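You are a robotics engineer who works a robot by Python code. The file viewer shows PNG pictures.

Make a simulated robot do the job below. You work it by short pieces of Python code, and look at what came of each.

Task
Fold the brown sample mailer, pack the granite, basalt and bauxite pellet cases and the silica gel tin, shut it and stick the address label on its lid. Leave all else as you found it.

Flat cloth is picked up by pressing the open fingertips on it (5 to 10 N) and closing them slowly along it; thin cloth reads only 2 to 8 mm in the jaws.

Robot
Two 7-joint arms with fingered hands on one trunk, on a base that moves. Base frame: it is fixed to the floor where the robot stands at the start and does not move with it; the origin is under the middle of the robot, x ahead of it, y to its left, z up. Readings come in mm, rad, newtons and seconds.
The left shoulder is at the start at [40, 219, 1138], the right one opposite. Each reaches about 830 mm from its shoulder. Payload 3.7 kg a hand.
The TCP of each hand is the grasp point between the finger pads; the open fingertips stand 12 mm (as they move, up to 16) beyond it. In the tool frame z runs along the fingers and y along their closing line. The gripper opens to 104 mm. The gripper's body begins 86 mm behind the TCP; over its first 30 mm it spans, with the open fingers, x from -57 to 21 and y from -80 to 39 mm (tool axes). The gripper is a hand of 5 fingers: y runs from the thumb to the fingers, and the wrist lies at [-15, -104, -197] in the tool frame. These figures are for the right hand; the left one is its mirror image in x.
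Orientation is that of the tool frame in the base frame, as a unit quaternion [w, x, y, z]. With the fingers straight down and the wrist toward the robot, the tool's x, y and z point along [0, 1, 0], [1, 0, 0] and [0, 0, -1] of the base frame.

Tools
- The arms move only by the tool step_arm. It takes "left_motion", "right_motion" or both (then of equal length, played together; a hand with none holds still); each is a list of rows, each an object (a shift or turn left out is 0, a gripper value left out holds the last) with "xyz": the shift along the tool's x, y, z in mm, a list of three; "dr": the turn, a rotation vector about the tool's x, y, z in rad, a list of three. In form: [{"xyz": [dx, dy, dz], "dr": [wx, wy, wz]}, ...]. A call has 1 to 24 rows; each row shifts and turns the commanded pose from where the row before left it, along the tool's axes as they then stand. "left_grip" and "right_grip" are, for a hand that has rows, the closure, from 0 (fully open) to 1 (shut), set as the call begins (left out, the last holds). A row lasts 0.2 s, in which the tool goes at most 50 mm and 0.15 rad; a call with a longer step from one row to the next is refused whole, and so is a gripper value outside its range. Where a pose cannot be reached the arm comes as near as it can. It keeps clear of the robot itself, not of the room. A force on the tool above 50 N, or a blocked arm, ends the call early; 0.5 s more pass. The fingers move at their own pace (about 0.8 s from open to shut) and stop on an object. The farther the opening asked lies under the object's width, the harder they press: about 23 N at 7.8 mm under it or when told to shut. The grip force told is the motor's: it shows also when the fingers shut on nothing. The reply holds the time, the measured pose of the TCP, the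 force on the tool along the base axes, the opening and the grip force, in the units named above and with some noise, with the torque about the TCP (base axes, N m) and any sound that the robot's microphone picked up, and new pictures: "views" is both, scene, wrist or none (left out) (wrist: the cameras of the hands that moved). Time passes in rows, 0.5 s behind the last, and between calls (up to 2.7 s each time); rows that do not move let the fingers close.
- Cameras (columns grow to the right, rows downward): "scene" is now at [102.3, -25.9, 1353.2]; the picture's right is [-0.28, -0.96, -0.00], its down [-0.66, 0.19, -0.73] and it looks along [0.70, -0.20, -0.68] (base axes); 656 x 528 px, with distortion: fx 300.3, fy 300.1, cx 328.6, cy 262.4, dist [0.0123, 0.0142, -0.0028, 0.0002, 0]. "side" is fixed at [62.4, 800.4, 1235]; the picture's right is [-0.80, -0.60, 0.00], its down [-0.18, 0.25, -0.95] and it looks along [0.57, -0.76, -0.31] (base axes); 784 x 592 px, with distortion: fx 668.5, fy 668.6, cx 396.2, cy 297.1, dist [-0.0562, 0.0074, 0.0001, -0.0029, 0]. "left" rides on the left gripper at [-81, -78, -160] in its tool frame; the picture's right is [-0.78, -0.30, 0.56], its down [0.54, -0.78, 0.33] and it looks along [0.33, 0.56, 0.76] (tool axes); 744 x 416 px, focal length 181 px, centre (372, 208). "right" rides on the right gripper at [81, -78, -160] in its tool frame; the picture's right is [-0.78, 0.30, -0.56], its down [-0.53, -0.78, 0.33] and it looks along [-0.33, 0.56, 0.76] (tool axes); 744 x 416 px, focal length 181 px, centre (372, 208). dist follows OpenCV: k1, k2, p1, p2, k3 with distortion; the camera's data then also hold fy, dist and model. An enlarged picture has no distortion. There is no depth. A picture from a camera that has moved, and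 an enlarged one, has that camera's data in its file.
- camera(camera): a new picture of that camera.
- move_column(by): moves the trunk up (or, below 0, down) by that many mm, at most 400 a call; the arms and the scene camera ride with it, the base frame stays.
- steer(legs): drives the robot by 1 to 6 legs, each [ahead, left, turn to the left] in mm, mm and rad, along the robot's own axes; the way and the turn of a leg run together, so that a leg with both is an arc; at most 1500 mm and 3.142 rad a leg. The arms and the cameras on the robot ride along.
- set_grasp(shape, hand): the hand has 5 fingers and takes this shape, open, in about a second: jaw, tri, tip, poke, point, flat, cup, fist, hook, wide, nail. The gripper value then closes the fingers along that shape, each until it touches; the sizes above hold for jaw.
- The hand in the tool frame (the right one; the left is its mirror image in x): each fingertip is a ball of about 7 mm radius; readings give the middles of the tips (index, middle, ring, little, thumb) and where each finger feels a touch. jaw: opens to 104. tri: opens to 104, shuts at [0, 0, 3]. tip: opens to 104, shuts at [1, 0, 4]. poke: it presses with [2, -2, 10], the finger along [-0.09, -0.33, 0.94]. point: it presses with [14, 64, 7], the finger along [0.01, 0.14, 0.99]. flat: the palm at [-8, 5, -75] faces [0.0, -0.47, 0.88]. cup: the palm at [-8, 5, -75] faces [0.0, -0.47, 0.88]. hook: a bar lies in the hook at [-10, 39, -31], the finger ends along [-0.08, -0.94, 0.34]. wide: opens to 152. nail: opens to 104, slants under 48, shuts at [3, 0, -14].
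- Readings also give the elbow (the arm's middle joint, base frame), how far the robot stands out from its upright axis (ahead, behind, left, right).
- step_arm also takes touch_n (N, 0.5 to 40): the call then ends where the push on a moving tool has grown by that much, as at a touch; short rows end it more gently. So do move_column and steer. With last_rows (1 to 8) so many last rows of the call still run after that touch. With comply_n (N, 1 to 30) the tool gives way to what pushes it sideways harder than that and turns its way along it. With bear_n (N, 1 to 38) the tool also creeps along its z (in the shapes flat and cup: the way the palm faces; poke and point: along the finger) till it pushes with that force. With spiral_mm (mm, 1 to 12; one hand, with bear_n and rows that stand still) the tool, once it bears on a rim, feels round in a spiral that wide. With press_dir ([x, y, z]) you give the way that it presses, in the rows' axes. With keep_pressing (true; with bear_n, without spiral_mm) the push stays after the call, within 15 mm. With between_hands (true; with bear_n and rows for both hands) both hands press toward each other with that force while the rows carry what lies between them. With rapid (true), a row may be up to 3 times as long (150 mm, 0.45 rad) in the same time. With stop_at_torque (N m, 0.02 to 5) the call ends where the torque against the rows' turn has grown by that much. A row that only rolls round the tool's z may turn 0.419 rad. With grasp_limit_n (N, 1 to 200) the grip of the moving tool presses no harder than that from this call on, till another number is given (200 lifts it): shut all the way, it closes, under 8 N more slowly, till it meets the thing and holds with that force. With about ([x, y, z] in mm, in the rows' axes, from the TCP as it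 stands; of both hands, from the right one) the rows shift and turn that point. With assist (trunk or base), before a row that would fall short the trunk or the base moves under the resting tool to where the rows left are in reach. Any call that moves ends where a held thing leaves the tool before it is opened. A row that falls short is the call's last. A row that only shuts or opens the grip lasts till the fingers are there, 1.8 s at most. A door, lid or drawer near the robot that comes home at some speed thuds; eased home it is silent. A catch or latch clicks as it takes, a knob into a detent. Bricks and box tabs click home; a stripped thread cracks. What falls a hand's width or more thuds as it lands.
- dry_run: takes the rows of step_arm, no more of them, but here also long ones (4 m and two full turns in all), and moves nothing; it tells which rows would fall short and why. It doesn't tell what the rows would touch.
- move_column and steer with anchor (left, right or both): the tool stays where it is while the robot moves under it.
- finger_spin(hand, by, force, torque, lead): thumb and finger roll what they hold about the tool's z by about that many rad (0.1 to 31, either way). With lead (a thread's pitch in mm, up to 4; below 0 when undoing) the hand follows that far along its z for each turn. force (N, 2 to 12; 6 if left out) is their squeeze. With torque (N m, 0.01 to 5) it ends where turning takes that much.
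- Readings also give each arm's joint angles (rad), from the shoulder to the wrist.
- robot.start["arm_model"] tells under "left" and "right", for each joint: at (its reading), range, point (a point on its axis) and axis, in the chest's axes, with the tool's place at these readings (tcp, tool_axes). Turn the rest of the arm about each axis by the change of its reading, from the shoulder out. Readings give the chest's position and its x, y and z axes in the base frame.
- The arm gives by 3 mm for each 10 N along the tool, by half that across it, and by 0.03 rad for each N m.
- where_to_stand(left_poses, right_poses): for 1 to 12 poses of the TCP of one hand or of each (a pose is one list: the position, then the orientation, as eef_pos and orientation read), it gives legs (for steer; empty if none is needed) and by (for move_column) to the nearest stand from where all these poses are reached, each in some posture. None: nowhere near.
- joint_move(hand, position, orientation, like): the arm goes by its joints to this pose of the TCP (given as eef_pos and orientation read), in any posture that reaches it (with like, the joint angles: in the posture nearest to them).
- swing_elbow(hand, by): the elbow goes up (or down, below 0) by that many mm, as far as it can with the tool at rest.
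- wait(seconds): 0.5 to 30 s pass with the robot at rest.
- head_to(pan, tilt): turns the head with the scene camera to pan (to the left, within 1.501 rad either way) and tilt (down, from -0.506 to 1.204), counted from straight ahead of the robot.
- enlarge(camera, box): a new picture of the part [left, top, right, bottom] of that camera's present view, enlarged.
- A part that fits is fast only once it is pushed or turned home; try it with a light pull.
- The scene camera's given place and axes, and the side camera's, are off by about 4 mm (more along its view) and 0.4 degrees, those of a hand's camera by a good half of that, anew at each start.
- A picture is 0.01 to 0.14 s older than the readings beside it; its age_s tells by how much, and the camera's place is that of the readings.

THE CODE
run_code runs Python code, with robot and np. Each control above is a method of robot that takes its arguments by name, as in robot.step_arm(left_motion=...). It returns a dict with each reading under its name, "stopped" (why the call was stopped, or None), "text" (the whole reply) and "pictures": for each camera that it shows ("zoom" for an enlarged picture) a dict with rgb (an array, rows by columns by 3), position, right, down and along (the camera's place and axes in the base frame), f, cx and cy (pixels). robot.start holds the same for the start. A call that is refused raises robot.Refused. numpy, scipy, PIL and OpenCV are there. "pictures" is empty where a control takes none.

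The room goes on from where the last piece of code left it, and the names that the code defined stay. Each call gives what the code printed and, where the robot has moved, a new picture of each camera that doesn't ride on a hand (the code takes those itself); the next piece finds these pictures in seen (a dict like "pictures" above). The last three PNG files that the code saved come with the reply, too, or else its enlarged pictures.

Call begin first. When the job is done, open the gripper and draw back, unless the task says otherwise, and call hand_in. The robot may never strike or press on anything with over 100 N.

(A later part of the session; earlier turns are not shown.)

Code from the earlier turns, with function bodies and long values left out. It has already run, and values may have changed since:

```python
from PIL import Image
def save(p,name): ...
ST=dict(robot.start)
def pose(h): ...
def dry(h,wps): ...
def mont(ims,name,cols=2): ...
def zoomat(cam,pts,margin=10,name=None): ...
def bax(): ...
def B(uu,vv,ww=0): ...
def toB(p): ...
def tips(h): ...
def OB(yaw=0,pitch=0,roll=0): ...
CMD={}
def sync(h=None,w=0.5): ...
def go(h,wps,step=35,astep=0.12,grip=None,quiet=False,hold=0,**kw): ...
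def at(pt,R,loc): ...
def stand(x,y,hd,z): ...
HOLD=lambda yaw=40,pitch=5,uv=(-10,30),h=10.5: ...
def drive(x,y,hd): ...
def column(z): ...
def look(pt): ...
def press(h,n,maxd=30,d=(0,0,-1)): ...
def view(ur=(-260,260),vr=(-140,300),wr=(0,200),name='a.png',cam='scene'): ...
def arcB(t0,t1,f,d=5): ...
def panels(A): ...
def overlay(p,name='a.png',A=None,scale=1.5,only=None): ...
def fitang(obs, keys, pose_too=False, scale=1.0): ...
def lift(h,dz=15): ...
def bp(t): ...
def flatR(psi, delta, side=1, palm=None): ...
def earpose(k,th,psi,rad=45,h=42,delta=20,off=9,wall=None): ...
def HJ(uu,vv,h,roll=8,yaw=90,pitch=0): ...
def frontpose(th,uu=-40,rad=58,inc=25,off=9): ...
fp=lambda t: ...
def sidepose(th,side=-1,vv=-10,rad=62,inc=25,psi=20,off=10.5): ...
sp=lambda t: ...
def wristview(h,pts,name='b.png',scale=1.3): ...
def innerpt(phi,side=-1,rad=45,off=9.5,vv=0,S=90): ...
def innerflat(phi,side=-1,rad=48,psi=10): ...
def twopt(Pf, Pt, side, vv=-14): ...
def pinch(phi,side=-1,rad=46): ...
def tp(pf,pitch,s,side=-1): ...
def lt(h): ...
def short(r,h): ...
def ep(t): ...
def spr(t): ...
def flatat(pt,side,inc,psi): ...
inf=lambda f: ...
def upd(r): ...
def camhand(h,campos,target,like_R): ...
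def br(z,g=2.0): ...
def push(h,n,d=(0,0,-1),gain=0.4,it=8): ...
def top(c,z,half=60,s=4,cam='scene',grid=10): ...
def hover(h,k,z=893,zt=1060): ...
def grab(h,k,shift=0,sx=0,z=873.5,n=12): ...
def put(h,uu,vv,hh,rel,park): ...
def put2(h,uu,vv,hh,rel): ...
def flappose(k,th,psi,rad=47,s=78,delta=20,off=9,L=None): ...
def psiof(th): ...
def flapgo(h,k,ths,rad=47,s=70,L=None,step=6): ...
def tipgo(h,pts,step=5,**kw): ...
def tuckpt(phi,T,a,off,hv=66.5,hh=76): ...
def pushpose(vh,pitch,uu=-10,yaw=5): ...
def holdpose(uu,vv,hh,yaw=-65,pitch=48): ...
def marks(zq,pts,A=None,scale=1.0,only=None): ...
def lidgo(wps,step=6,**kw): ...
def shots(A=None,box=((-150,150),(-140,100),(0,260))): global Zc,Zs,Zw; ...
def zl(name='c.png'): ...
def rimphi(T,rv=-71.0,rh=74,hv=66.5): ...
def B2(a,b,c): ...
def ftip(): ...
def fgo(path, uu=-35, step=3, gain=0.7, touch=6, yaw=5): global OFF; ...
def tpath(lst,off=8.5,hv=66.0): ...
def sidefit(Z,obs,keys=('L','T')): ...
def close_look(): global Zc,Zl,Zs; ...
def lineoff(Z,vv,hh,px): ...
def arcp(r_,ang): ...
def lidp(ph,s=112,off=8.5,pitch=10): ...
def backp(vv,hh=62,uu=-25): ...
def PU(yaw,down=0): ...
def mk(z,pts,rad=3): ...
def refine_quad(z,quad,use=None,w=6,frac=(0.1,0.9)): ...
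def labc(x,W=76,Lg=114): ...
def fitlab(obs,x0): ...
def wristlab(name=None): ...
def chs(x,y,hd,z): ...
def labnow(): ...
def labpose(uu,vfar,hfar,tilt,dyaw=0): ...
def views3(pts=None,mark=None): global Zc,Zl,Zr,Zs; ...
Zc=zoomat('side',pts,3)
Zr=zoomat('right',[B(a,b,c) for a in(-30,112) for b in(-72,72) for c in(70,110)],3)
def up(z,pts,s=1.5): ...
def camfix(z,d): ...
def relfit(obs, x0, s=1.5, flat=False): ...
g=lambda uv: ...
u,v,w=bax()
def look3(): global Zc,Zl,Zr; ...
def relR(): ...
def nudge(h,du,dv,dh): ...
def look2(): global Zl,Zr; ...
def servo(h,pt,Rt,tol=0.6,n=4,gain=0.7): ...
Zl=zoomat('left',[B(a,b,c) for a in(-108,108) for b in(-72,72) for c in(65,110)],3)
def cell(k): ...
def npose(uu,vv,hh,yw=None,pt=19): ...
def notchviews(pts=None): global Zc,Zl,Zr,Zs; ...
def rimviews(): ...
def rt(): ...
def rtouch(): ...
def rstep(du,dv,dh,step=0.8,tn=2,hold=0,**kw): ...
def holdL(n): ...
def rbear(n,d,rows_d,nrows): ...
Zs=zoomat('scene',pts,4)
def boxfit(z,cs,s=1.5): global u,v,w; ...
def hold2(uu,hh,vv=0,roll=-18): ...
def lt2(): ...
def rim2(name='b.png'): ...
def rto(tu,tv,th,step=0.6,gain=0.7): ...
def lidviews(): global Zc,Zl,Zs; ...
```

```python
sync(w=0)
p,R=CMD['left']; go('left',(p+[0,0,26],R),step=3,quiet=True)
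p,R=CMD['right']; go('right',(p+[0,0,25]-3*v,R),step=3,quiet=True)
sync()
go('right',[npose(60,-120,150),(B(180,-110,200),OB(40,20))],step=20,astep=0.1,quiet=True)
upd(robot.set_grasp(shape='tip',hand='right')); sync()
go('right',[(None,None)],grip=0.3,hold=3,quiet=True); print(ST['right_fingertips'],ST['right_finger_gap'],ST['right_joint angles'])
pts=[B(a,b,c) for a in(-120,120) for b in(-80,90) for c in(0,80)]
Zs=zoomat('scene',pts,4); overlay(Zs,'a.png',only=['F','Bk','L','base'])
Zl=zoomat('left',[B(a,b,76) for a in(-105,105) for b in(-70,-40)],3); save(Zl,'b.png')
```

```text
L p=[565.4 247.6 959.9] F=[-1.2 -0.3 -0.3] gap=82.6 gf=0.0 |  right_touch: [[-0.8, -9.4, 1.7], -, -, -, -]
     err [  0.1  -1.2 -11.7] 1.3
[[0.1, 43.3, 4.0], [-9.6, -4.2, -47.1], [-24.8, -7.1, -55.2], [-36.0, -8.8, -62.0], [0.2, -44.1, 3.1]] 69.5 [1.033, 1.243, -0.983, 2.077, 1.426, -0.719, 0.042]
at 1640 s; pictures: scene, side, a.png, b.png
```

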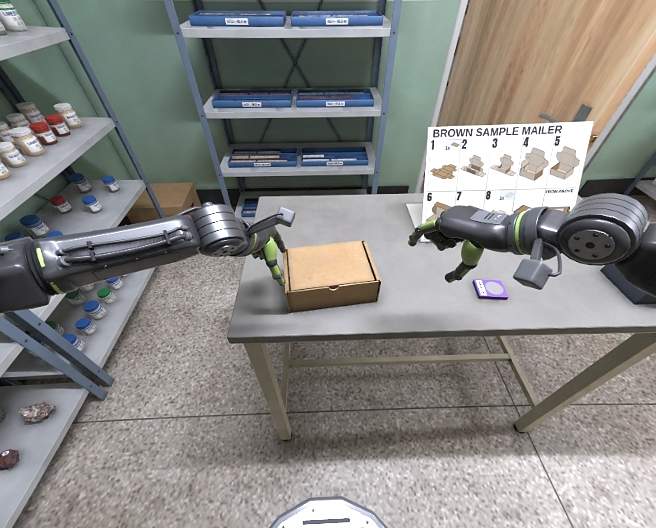

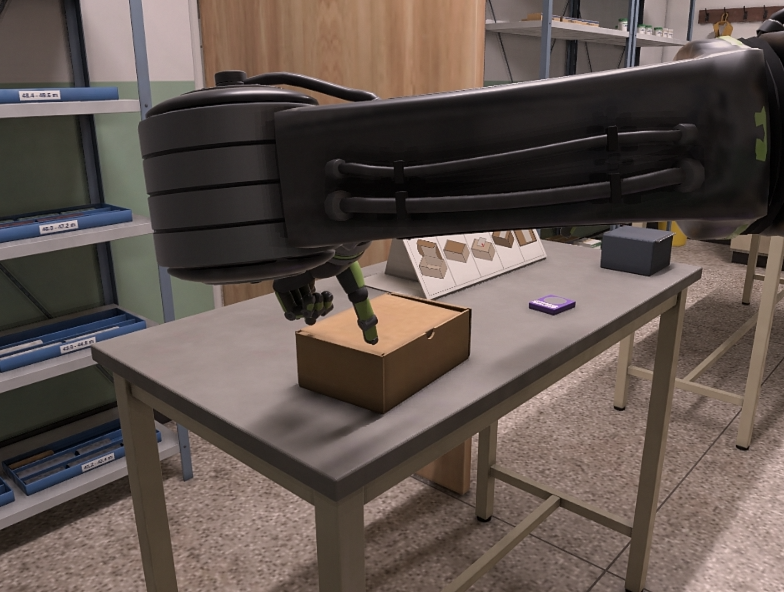

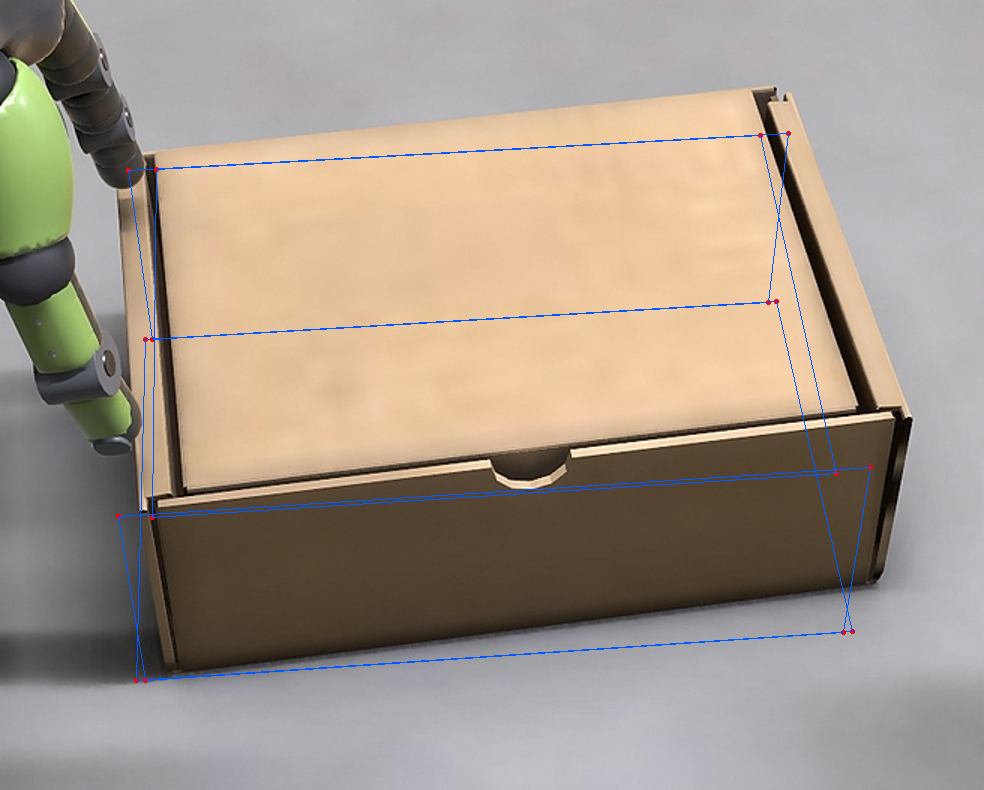

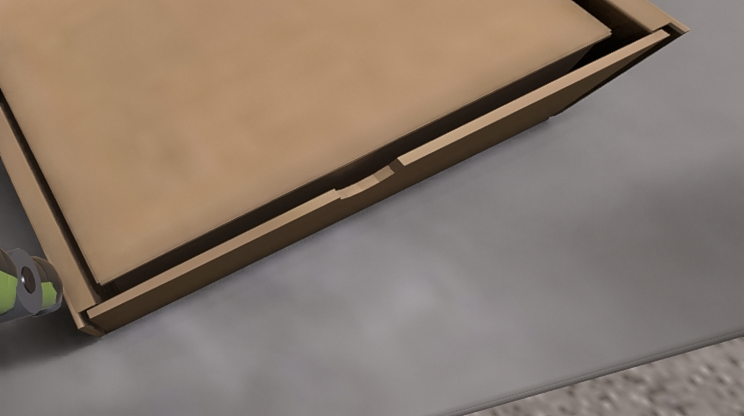

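```python
boxfit(Zs,{'FL':(140,512),'FR':(913,417),'BR':(792,93)})
TH=np.array(ST['right_fingertips'][4])
def tpose(uu,vv,hh,yw=10,pt=28): return at(B2(uu,vv,hh),OB(yw,pt),TH)
sync()
go('left',[hold2(-99.5,93)],step=4,astep=0.03,quiet=True); sync('left')
go('left',[hold2(-99.5,90)],step=2,quiet=True); sync('left'); print(lt2())
dry('right',[tpose(60,-120,140),tpose(2,-90,110),tpose(2,-85,74)])
go('right',[tpose(60,-120,140),tpose(2,-90,110)],step=15,quiet=True); sync('right')
go('right',[tpose(2,-85,74)],step=4,touch_n=3,quiet=True); sync('right')
FI=4
def rt(): return np.round(toB(tips('right')[FI]),1)
def rtouch():
    t=ST.get('right_touch'); p,R=pose('right'); out=[]
    if not t: return None
    for i,q in enumerate(t):
        if q is not None: out.append((i,np.round([(R@(np.array(q)-np.array(ST['right_fingertips'][i])))@a for a in bax()],1).tolist()))
    return out
def notchviews(pts=None):
    global Zs,Zr,Zl,Zc
    pts=[B(a,b,c) for a in(-30,30) for b in(-90,-50) for c in(55,105)] if pts is None else pts
    Zs=zoomat('scene',pts,1); Zr=zoomat('right',pts,1); Zl=zoomat('left',pts,1); Zc=zoomat('side',pts,1)
    mont([mk(z,[tips('right')[FI]]) for z in(Zs,Zc,Zr,Zl)],'a.png')
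print(rt(),ST['right_joint angles']); notchviews(); rim2()
```

```text
[ 9.5 -5.6  4.3] [-0.4 -0.3  0.8 -0.4 -0.5  0.8] {'c': array([569.81, 145.5 , 860.  ]), 'yaw': np.float64(2.0484688213242976)}
[[-98.   50.6  89. ]
 [-96.9 -48.8  90.5]]
every row is in reach
right fingertips at the last pose, as now bent (base frame): [[562.0, 153.0, 974.0], [500.0, 131.0, 997.0], [497.0, 114.0, 1003.0], [496.0, 102.0, 1009.0], [487.0, 137.0, 934.0]]
[  4.6 -82.7  73.2] [0.827, 0.513, -1.148, 1.939, 0.035, -1.112, 1.054]
at 1651 s; pictures: scene, side, a.png, b.png
```

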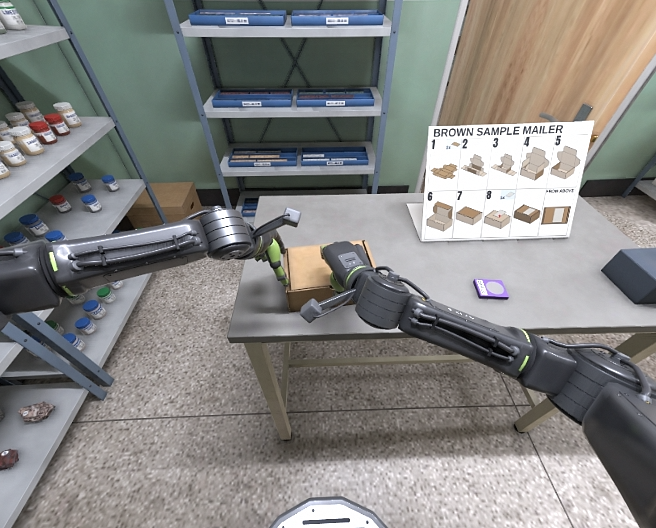

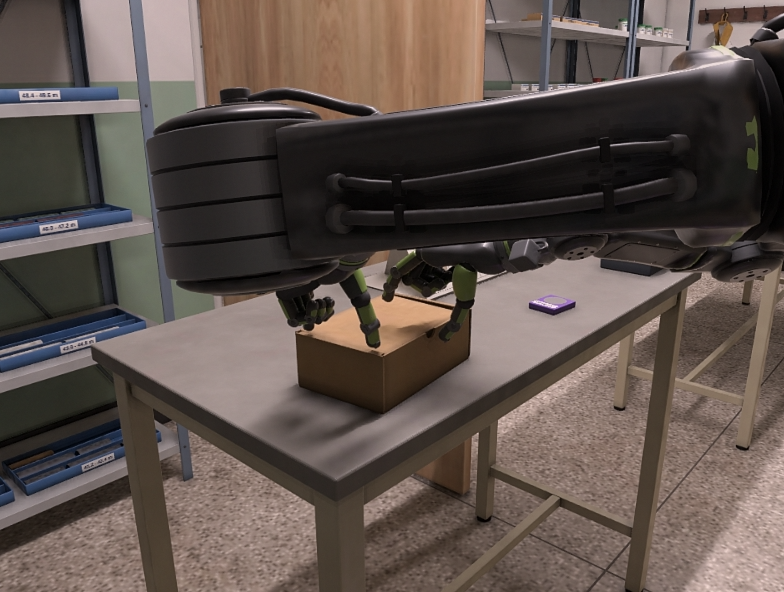

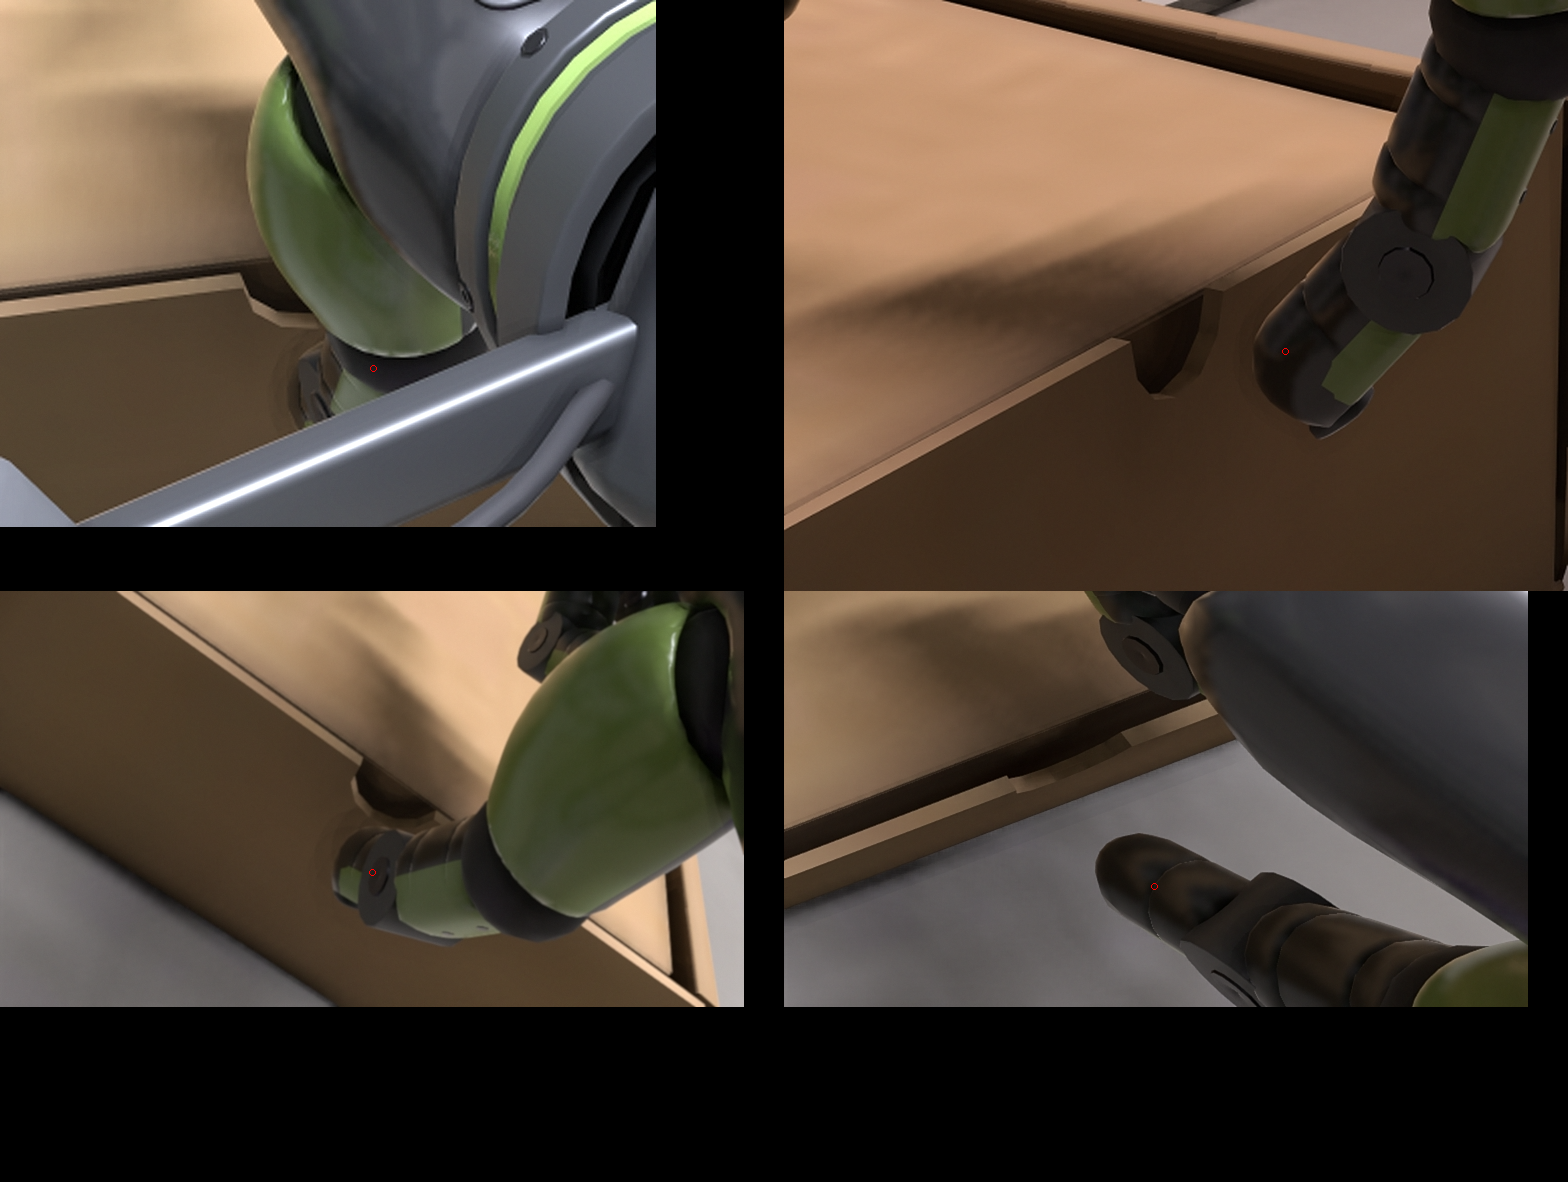

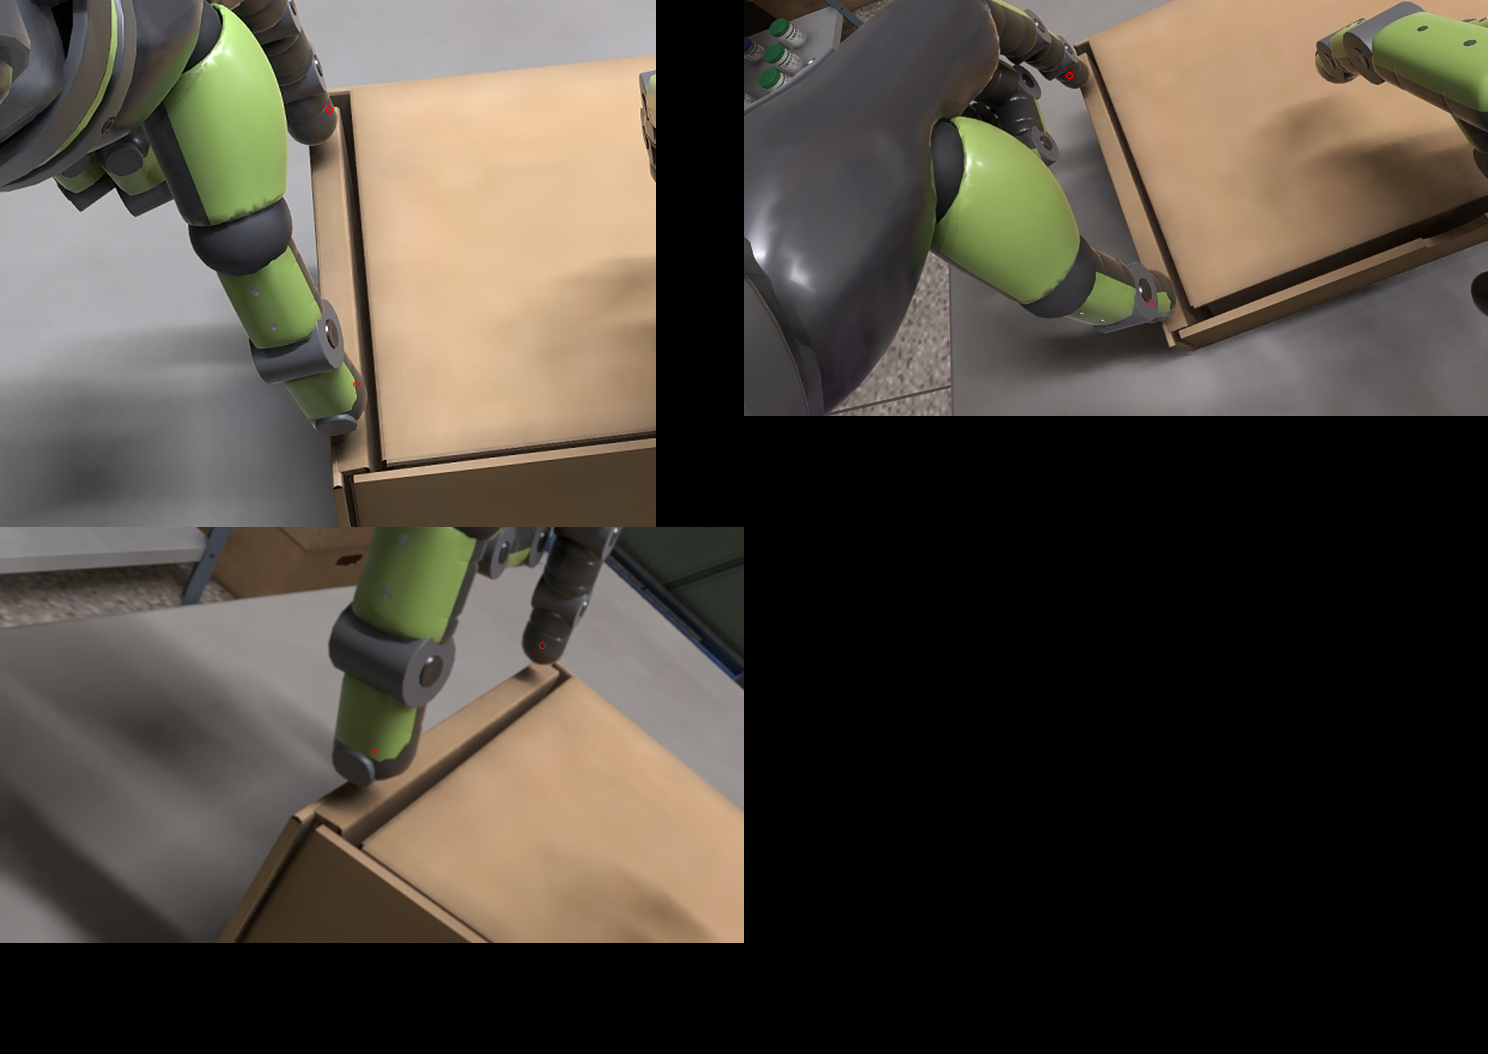

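```python
go('right',[tpose(2,-105,95,pt=15)],step=8,quiet=True)
go('right',[(None,None)],grip=0.0,hold=3,quiet=True); TH=np.array(ST['right_fingertips'][4]); print(TH)
sync('right'); go('right',[tpose(2,-85,90,pt=15),tpose(2,-80,82,pt=15)],step=4,quiet=True)
p,R=CMD['left']; go('left',(p+1.0*u,R),step=1,quiet=True); p,R=CMD['left']
r=go('left',(p+[0,0,-12],R),step=1,touch_n=2,quiet=True)
holdL(13); upd(robot.wait(seconds=1.5)); print(lt2(),ST['left_mean force'],ST.get('left_touch'))
sync('right')
t=rt(); rstep(4.5-t[0],-64-t[1],83-t[2],step=1.5,tn=0)
notchviews(); rim2()
```

```text
[ -0.1 -59.7   1.7]
L p=[567.6 242.5 947.2] F=[0.5 0.  0.5] gap=82.7 gf=0.0 |  left_touch: [-, -, -, -, [4.3, -54.6, 9.9]] / stopped in row 9 (left hand): the force on the tool changed by as much as was asked; the commanded pose now lies on the row's line, as far along as the tool got
     err [ 0.1 -0.1  6.5] 0.1
holder [-97.7  49.5  81.1] [0.8, 1.55, 11.18]
[[-96.9  50.5  81. ]
 [-96.8 -49.5  82.5]] [-0.46, 1.15, 12.76] [[2.0, 52.8, 9.4], None, None, None, [3.8, -55.8, 10.3]]
tip [  6.7 -64.3  82.2] F(uvh) [-0.1 -0.1 -0.1] touch None | holder [-96.6  50.2  80.9] [-2.2  1.8 12.9]
at 1667 s; pictures: scene, side, a.png, b.png
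```

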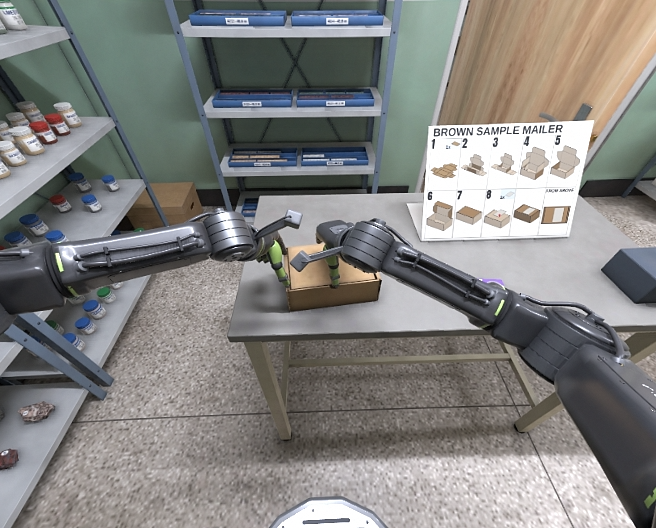

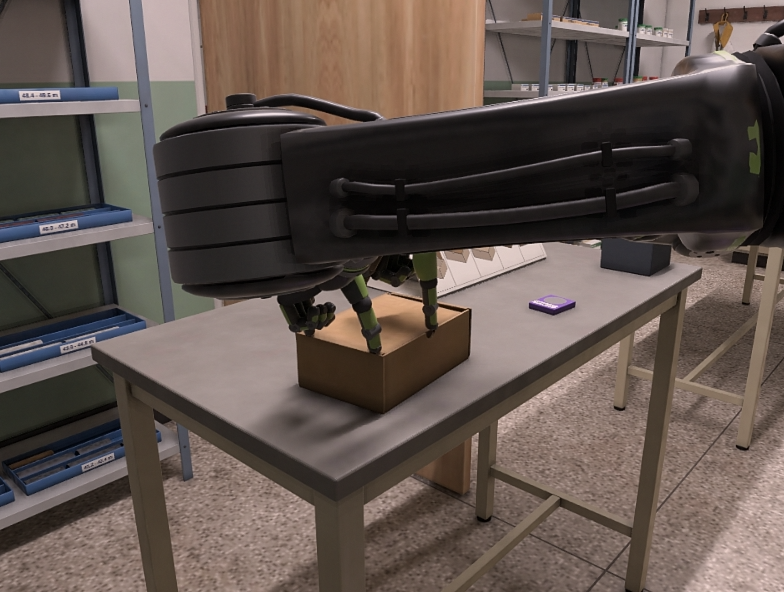

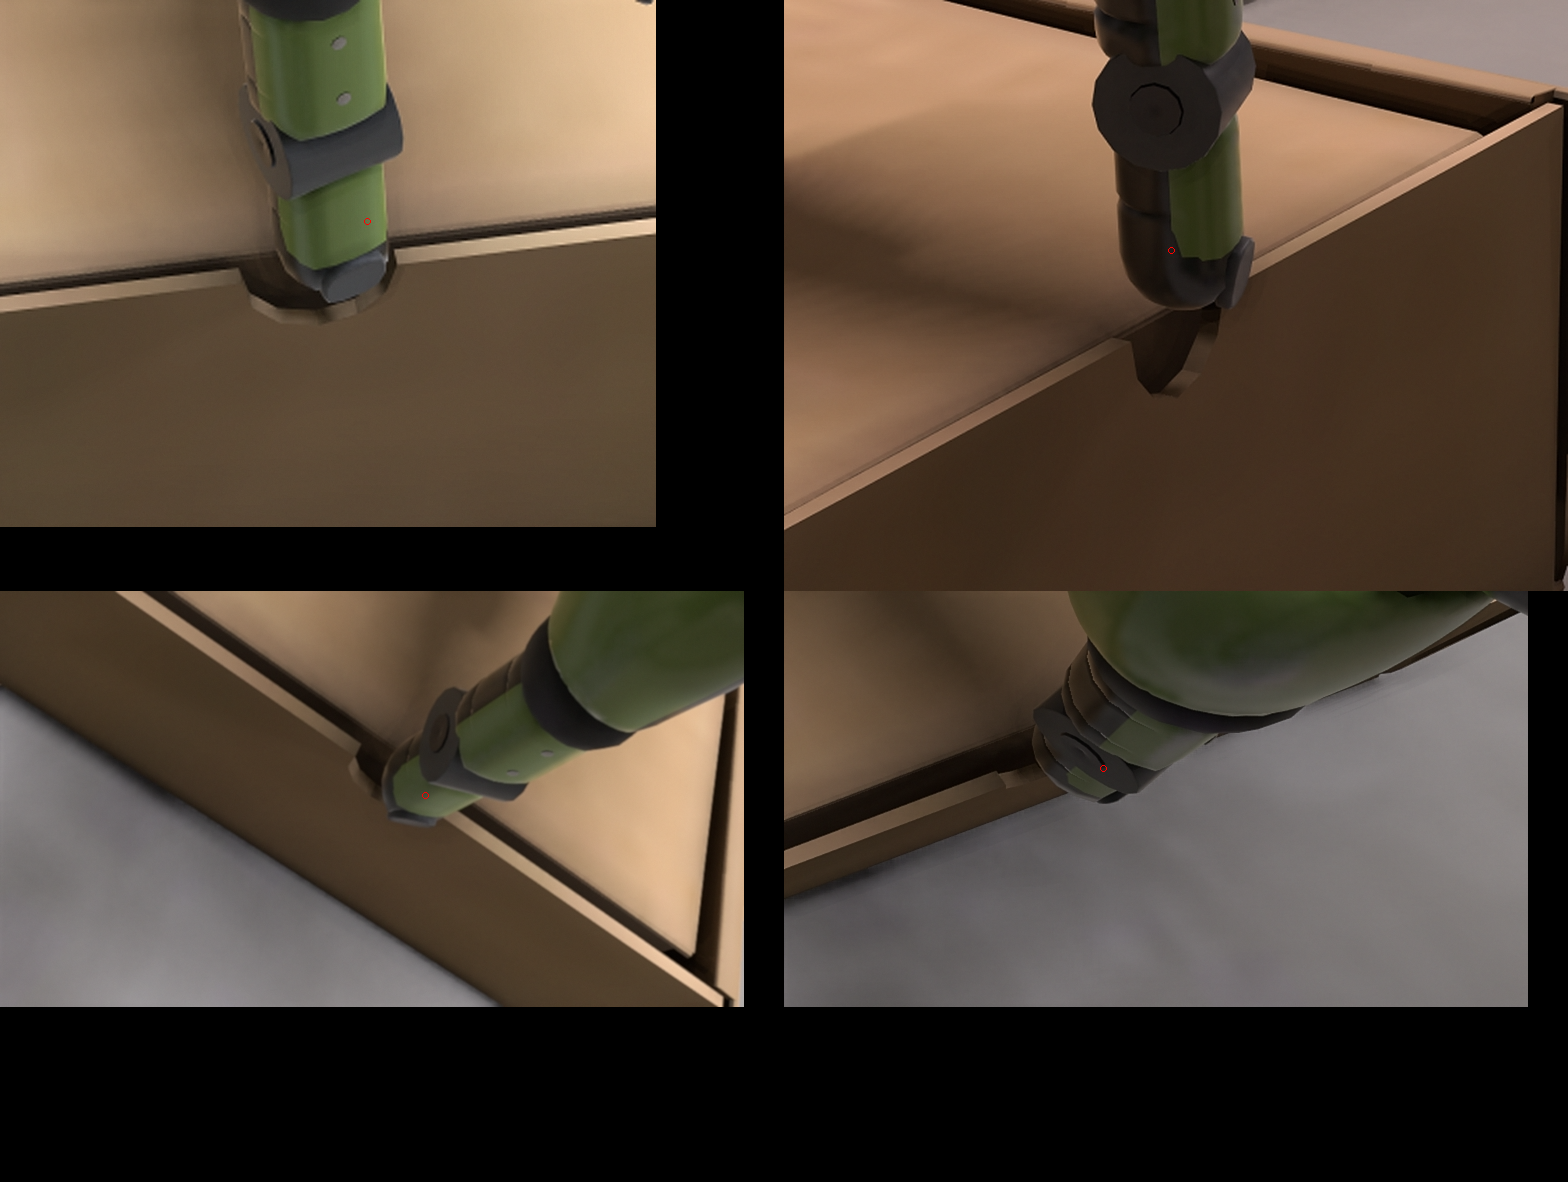

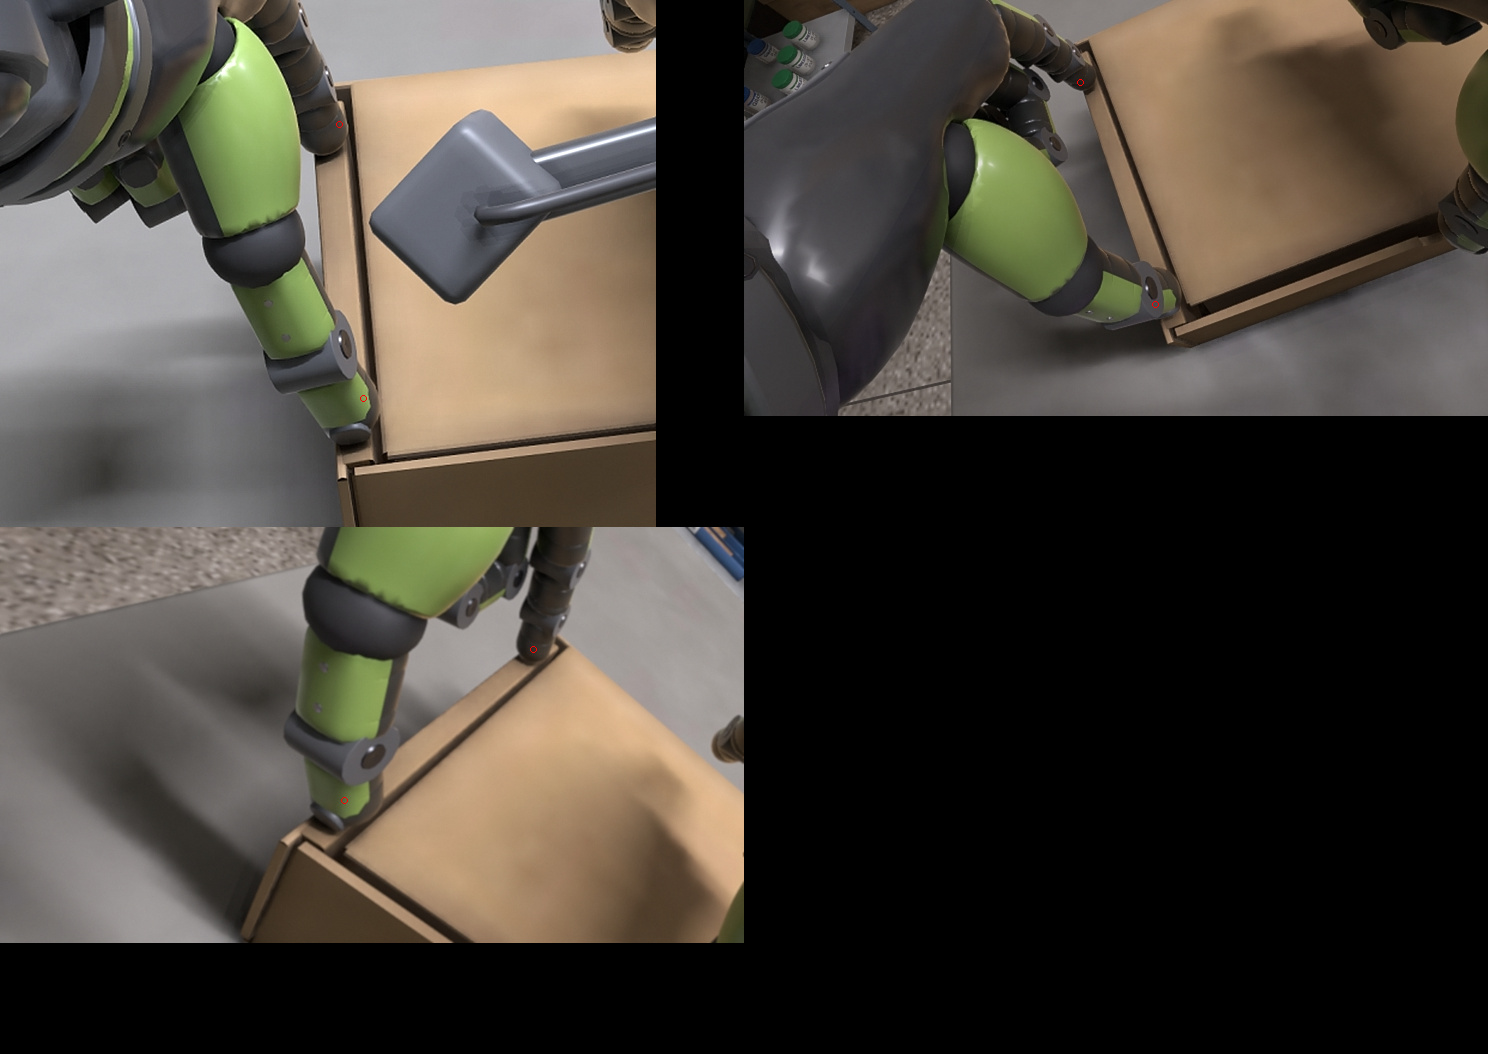

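```python
def rstep(du,dv,dh,step=0.8,tn=0,hold=0,**kw):
    ST.pop('right_touch',None)
    p,R=CMD['right']; a=dict(touch_n=tn) if tn else {}
    r=go('right',(p+du*u+dv*v+[0,0,dh],R),step=step,quiet=True,hold=hold,**a,**kw)
    ST.pop('right_touch',None)
    upd(robot.wait(seconds=0.5)); F=np.array(ST['right_mean force'])
    print('tip',rt(),'F(uvh)',np.round([F@u,F@v,F[2]],1),'touch',rtouch(),'| holder',lt2().ravel(),np.round(ST['left_mean force'],1))
    return r
rstep(-2.2,-0.5,-5,step=1)
for k in range(7):
    F=np.array(ST['right_mean force']); t=rt()
    rstep(np.clip((4.8-t[0])*0.4,-1,1),0,-1.3,step=0.6)
    if ST['right_mean force'][2]>0.8: break
notchviews()
```

```text
tip [  2.3 -64.3  76.9] F(uvh) [ 0.2 -0.2  0. ] touch None | holder [-94.9  50.8  82.4 -94.6 -49.1  84.8] [-1.   1.5 13.2]
tip [  3.3 -65.2  76.3] F(uvh) [-0.2 -0.2 -0.4] touch None | holder [-95.3  50.8  82.3 -94.7 -49.1  84.7] [-1.4  1.6 13. ]
tip [  4.4 -65.5  74.8] F(uvh) [ 0.1 -0.4 -0.2] touch None | holder [-95.1  50.8  82.2 -94.7 -47.4  83.1] [-0.7  1.6 13.2]
tip [  4.7 -63.9  73.4] F(uvh) [-0.3  0.2 -0.3] touch None | holder [-96.2  49.7  82.9 -95.1 -47.2  83.2] [-0.8  2.  13.6]
tip [  3.7 -63.8  72.6] F(uvh) [-0.  -0.3  0. ] touch None | holder [-95.4  48.7  83.5 -95.1 -47.2  83.3] [-0.8  1.6 13.2]
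tip [  4.4 -64.3  70.9] F(uvh) [-0.   0.   0.4] touch None | holder [-96.6  48.8  82.3 -96.2 -47.1  82.3] [-1.2  2.4 13.3]
tip [  6.  -65.2  68.7] F(uvh) [-0.8  0.5  2.5] touch [(4, [1.0, 0.0, -5.5])] | holder [-96.8  51.1  81.3 -96.2 -47.4  83.3] [ 0.6  1.9 13.1]
at 1679 s; pictures: scene, side, a.png
```

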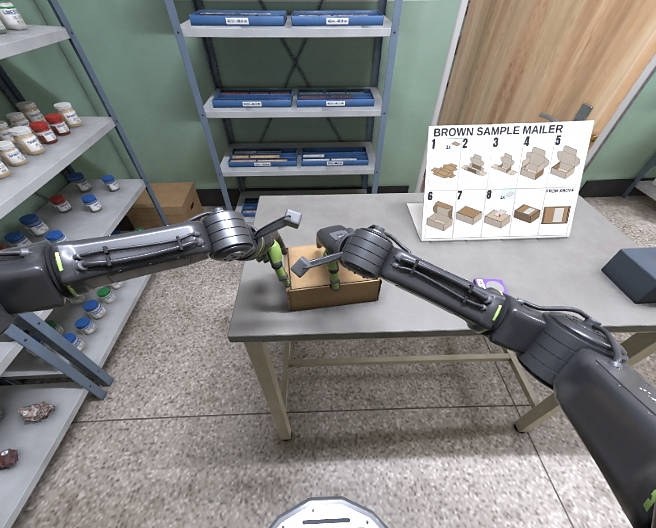

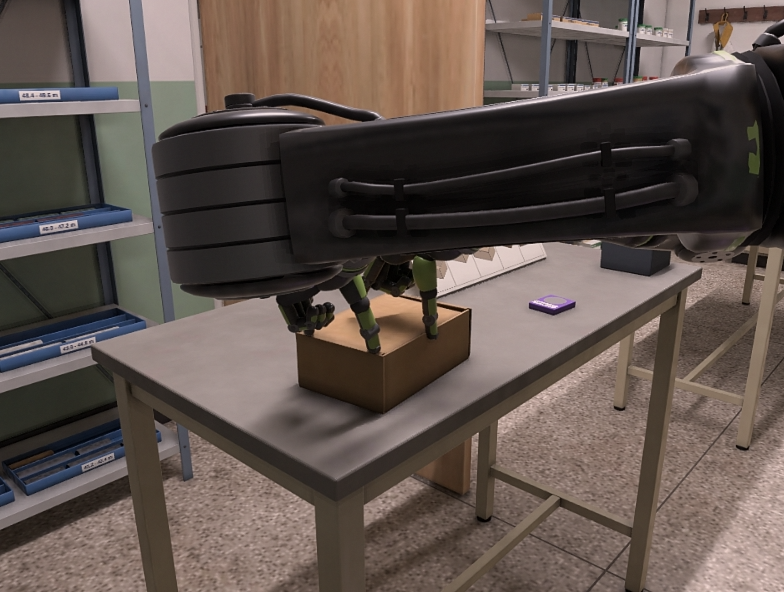

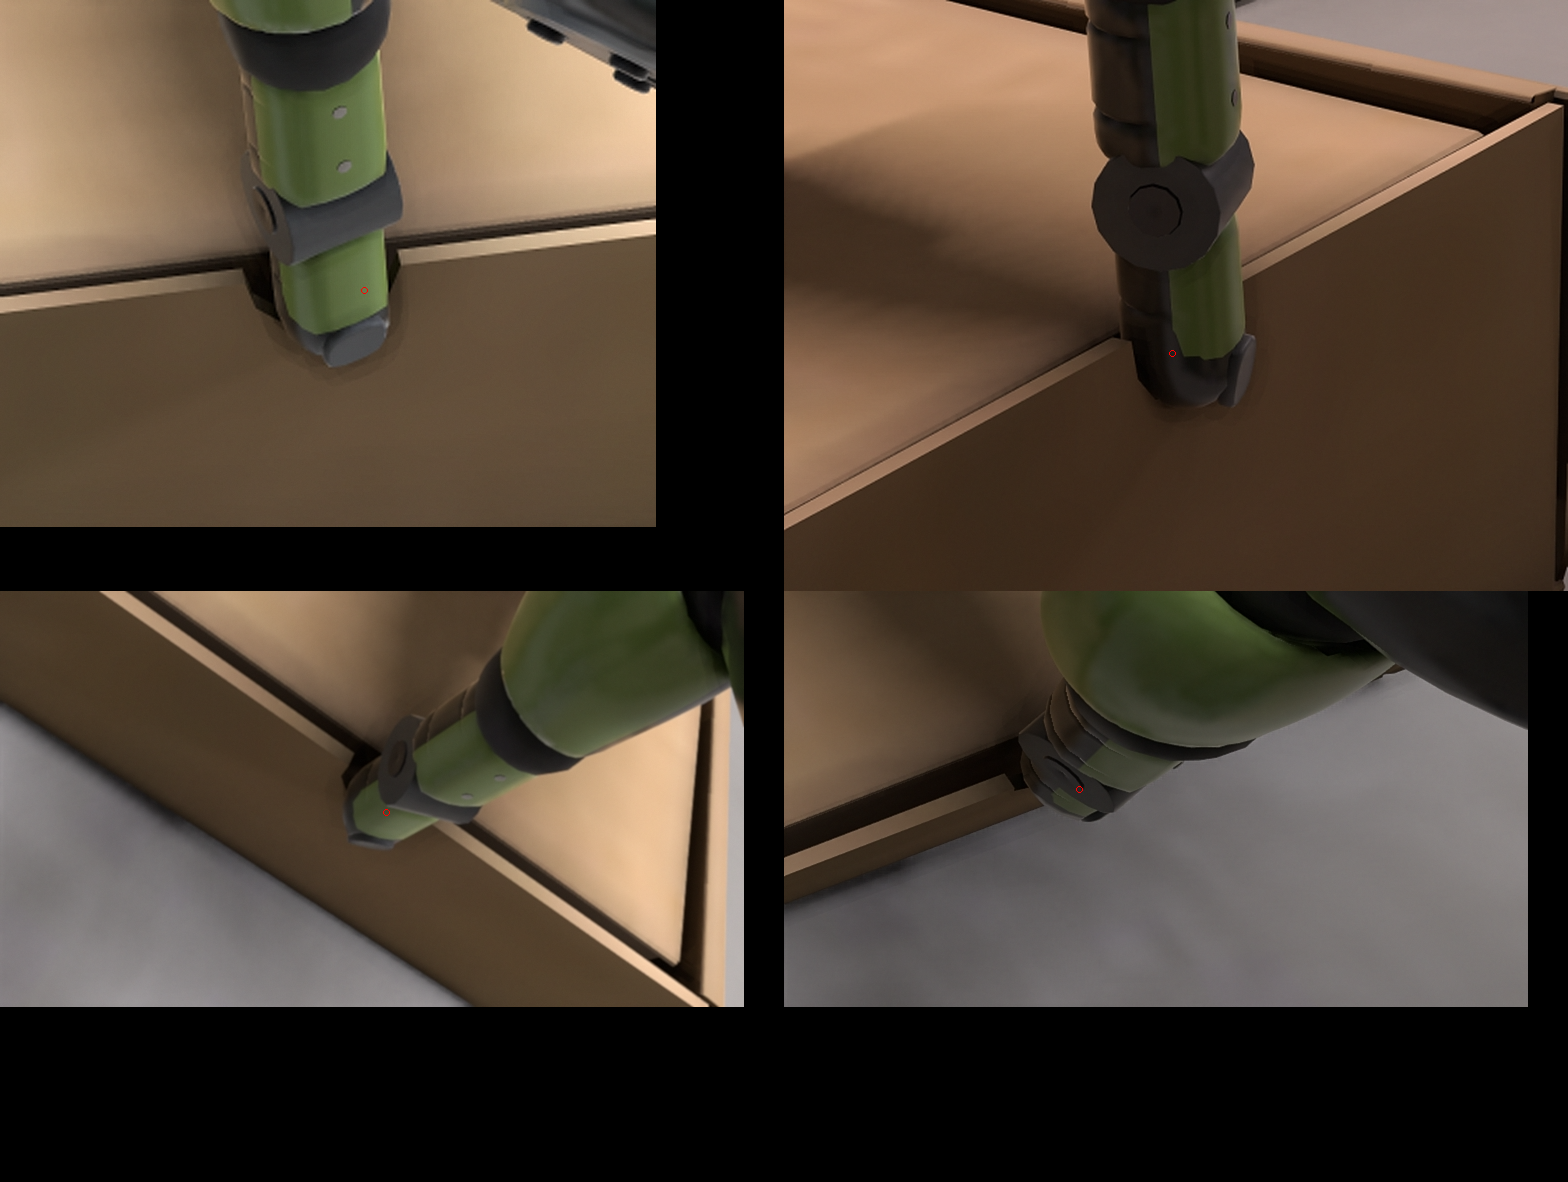

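```python
def rbear(n,d,rows_d,nrows):
    R=pose('right')[1]; ST.pop('right_touch',None)
    rows=[{'xyz':[float(t) for t in R.T@np.array(rows_d)/nrows]} for _ in range(nrows)]
    r=upd(robot.step_arm(right_motion=rows,bear_n=n,press_dir=[float(t) for t in R.T@np.array(d)])); CMD['right']=pose('right')
    ST.pop('right_touch',None)
    upd(robot.wait(seconds=0.5)); F=np.array(ST['right_mean force'])
    print('tip',rt(),'F(uvh)',np.round([F@u,F@v,F[2]],1),'touch',rtouch(),'| holder',lt2().ravel(),np.round(ST['left_mean force'],1),r['stopped'])
rstep(-0.8,1.0,1.6,step=0.6)
for k in range(5):
    rstep(0,1.3,0,step=0.6)
    if np.array(ST['right_mean force'])@v<-1.2: break
rbear(3,v,[0,0,0],4)
notchviews()
```

```text
tip [  5.4 -63.6  71.6] F(uvh) [ 0.2 -0.6  0.1] touch [(4, [-0.8, 4.8, -5.0])] | holder [-96.8  51.1  81.6 -96.6 -48.7  83.4] [-1.   2.3 13. ]
tip [  4.5 -59.5  71.7] F(uvh) [ 0.6 -2.7  0.6] touch [(4, [0.4, 4.9, -4.9])] | holder [-96.6  51.2  81.3 -96.3 -47.4  82.9] [-0.3  2.  12.3]
tip [  3.9 -59.1  72.4] F(uvh) [ 0.4 -2.6  0.6] touch [(4, [2.5, 3.6, -5.6])] | holder [-96.7  50.3  81.4 -96.6 -48.2  82.7] [ 0.2  1.6 12.6] None
at 1687 s; pictures: scene, side, a.png
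```

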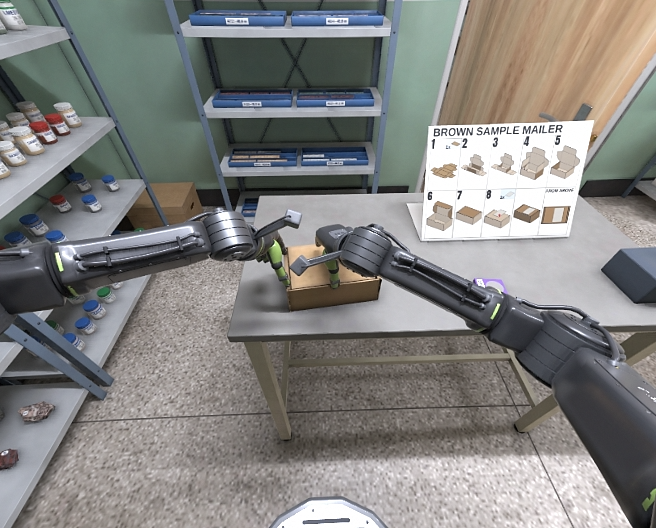

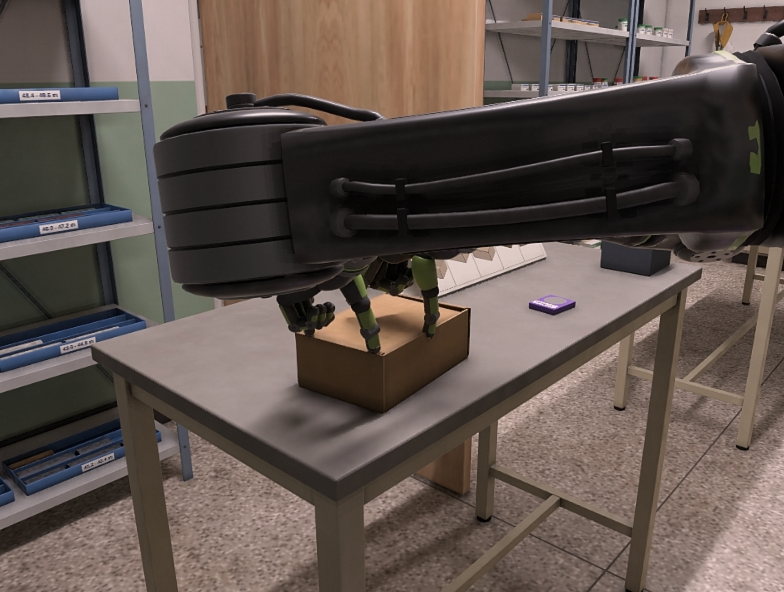

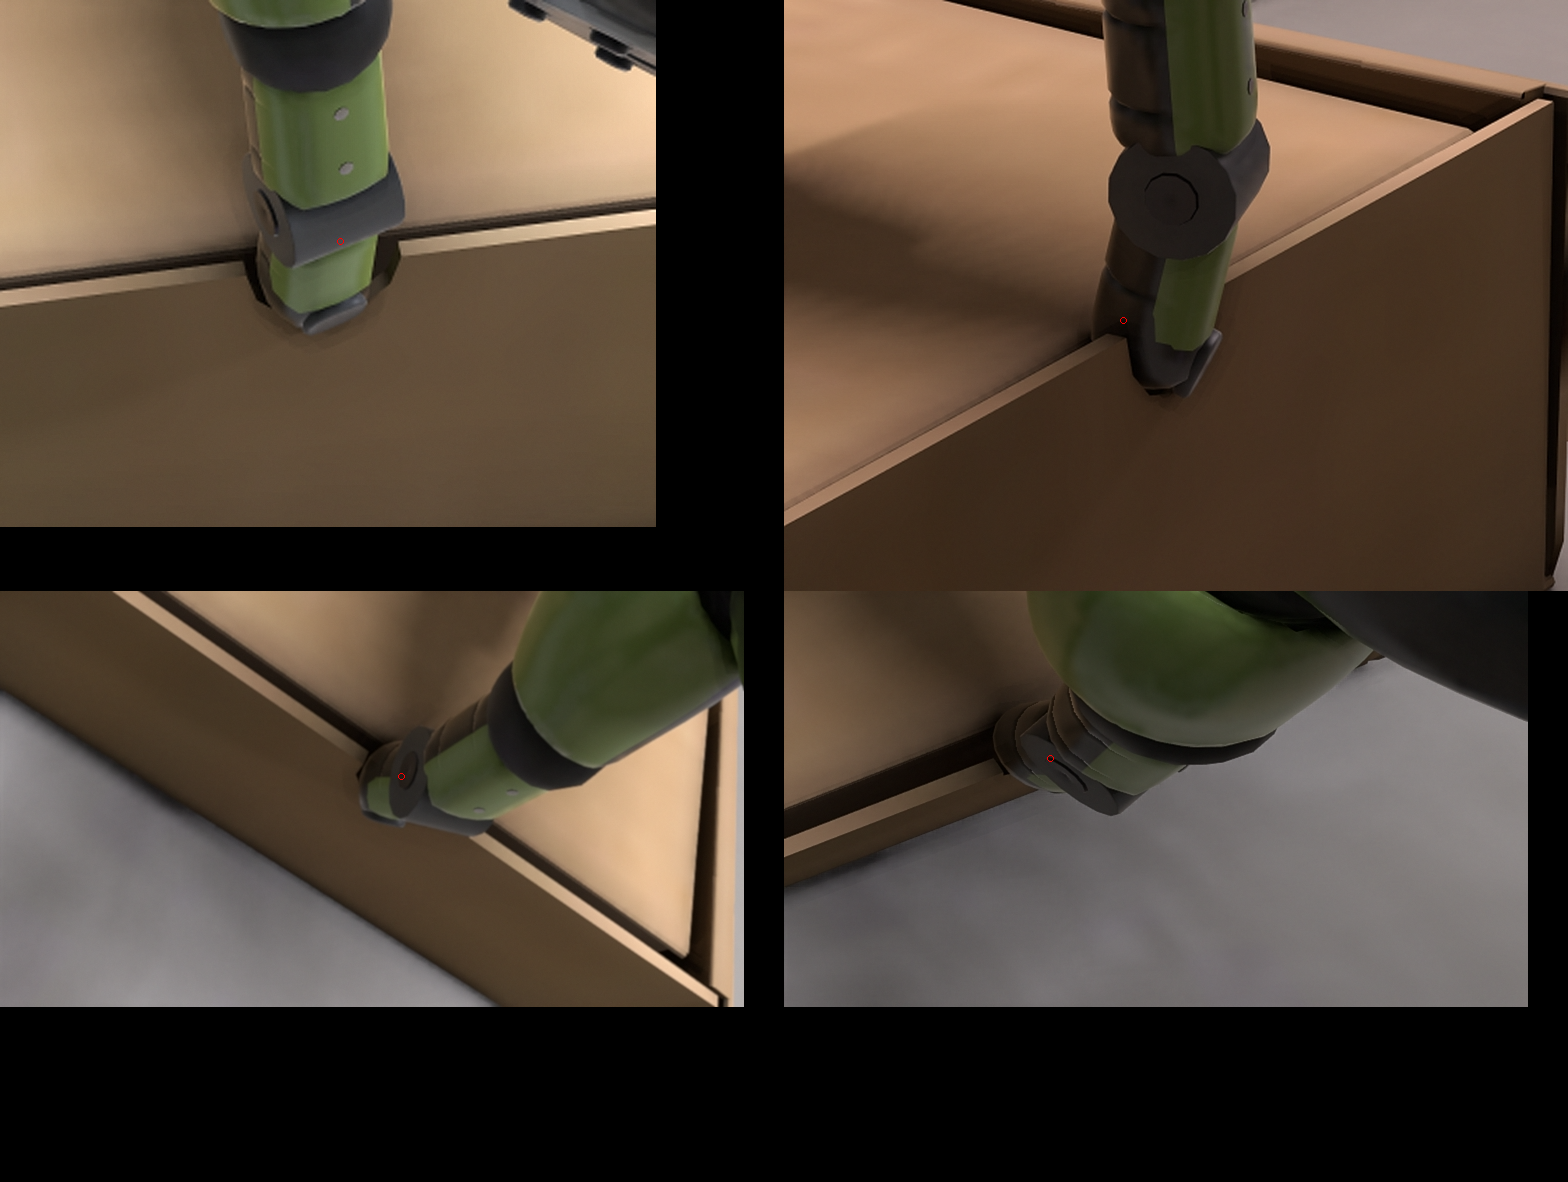

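```python
rbear(3.2,v,[0,0,4],8)
rbear(3.2,v,[0,0,5],8)
notchviews()
```

```text
tip [  2.5 -55.9  77.4] F(uvh) [ 0.1 -1.   0.9] touch [(4, [-0.7, 3.5, -6.7])] | holder [-96.2  49.6  82.7 -95.6 -48.8  84.4] [-0.7  1.6 12.9] None
tip [  4.1 -53.6  80.5] F(uvh) [ 0.2 -0.2 -0.2] touch None | holder [-96.8  48.4  83.2 -96.7 -47.8  85. ] [-0.9  1.8 13.1] None
at 1695 s; pictures: scene, side, a.png
```

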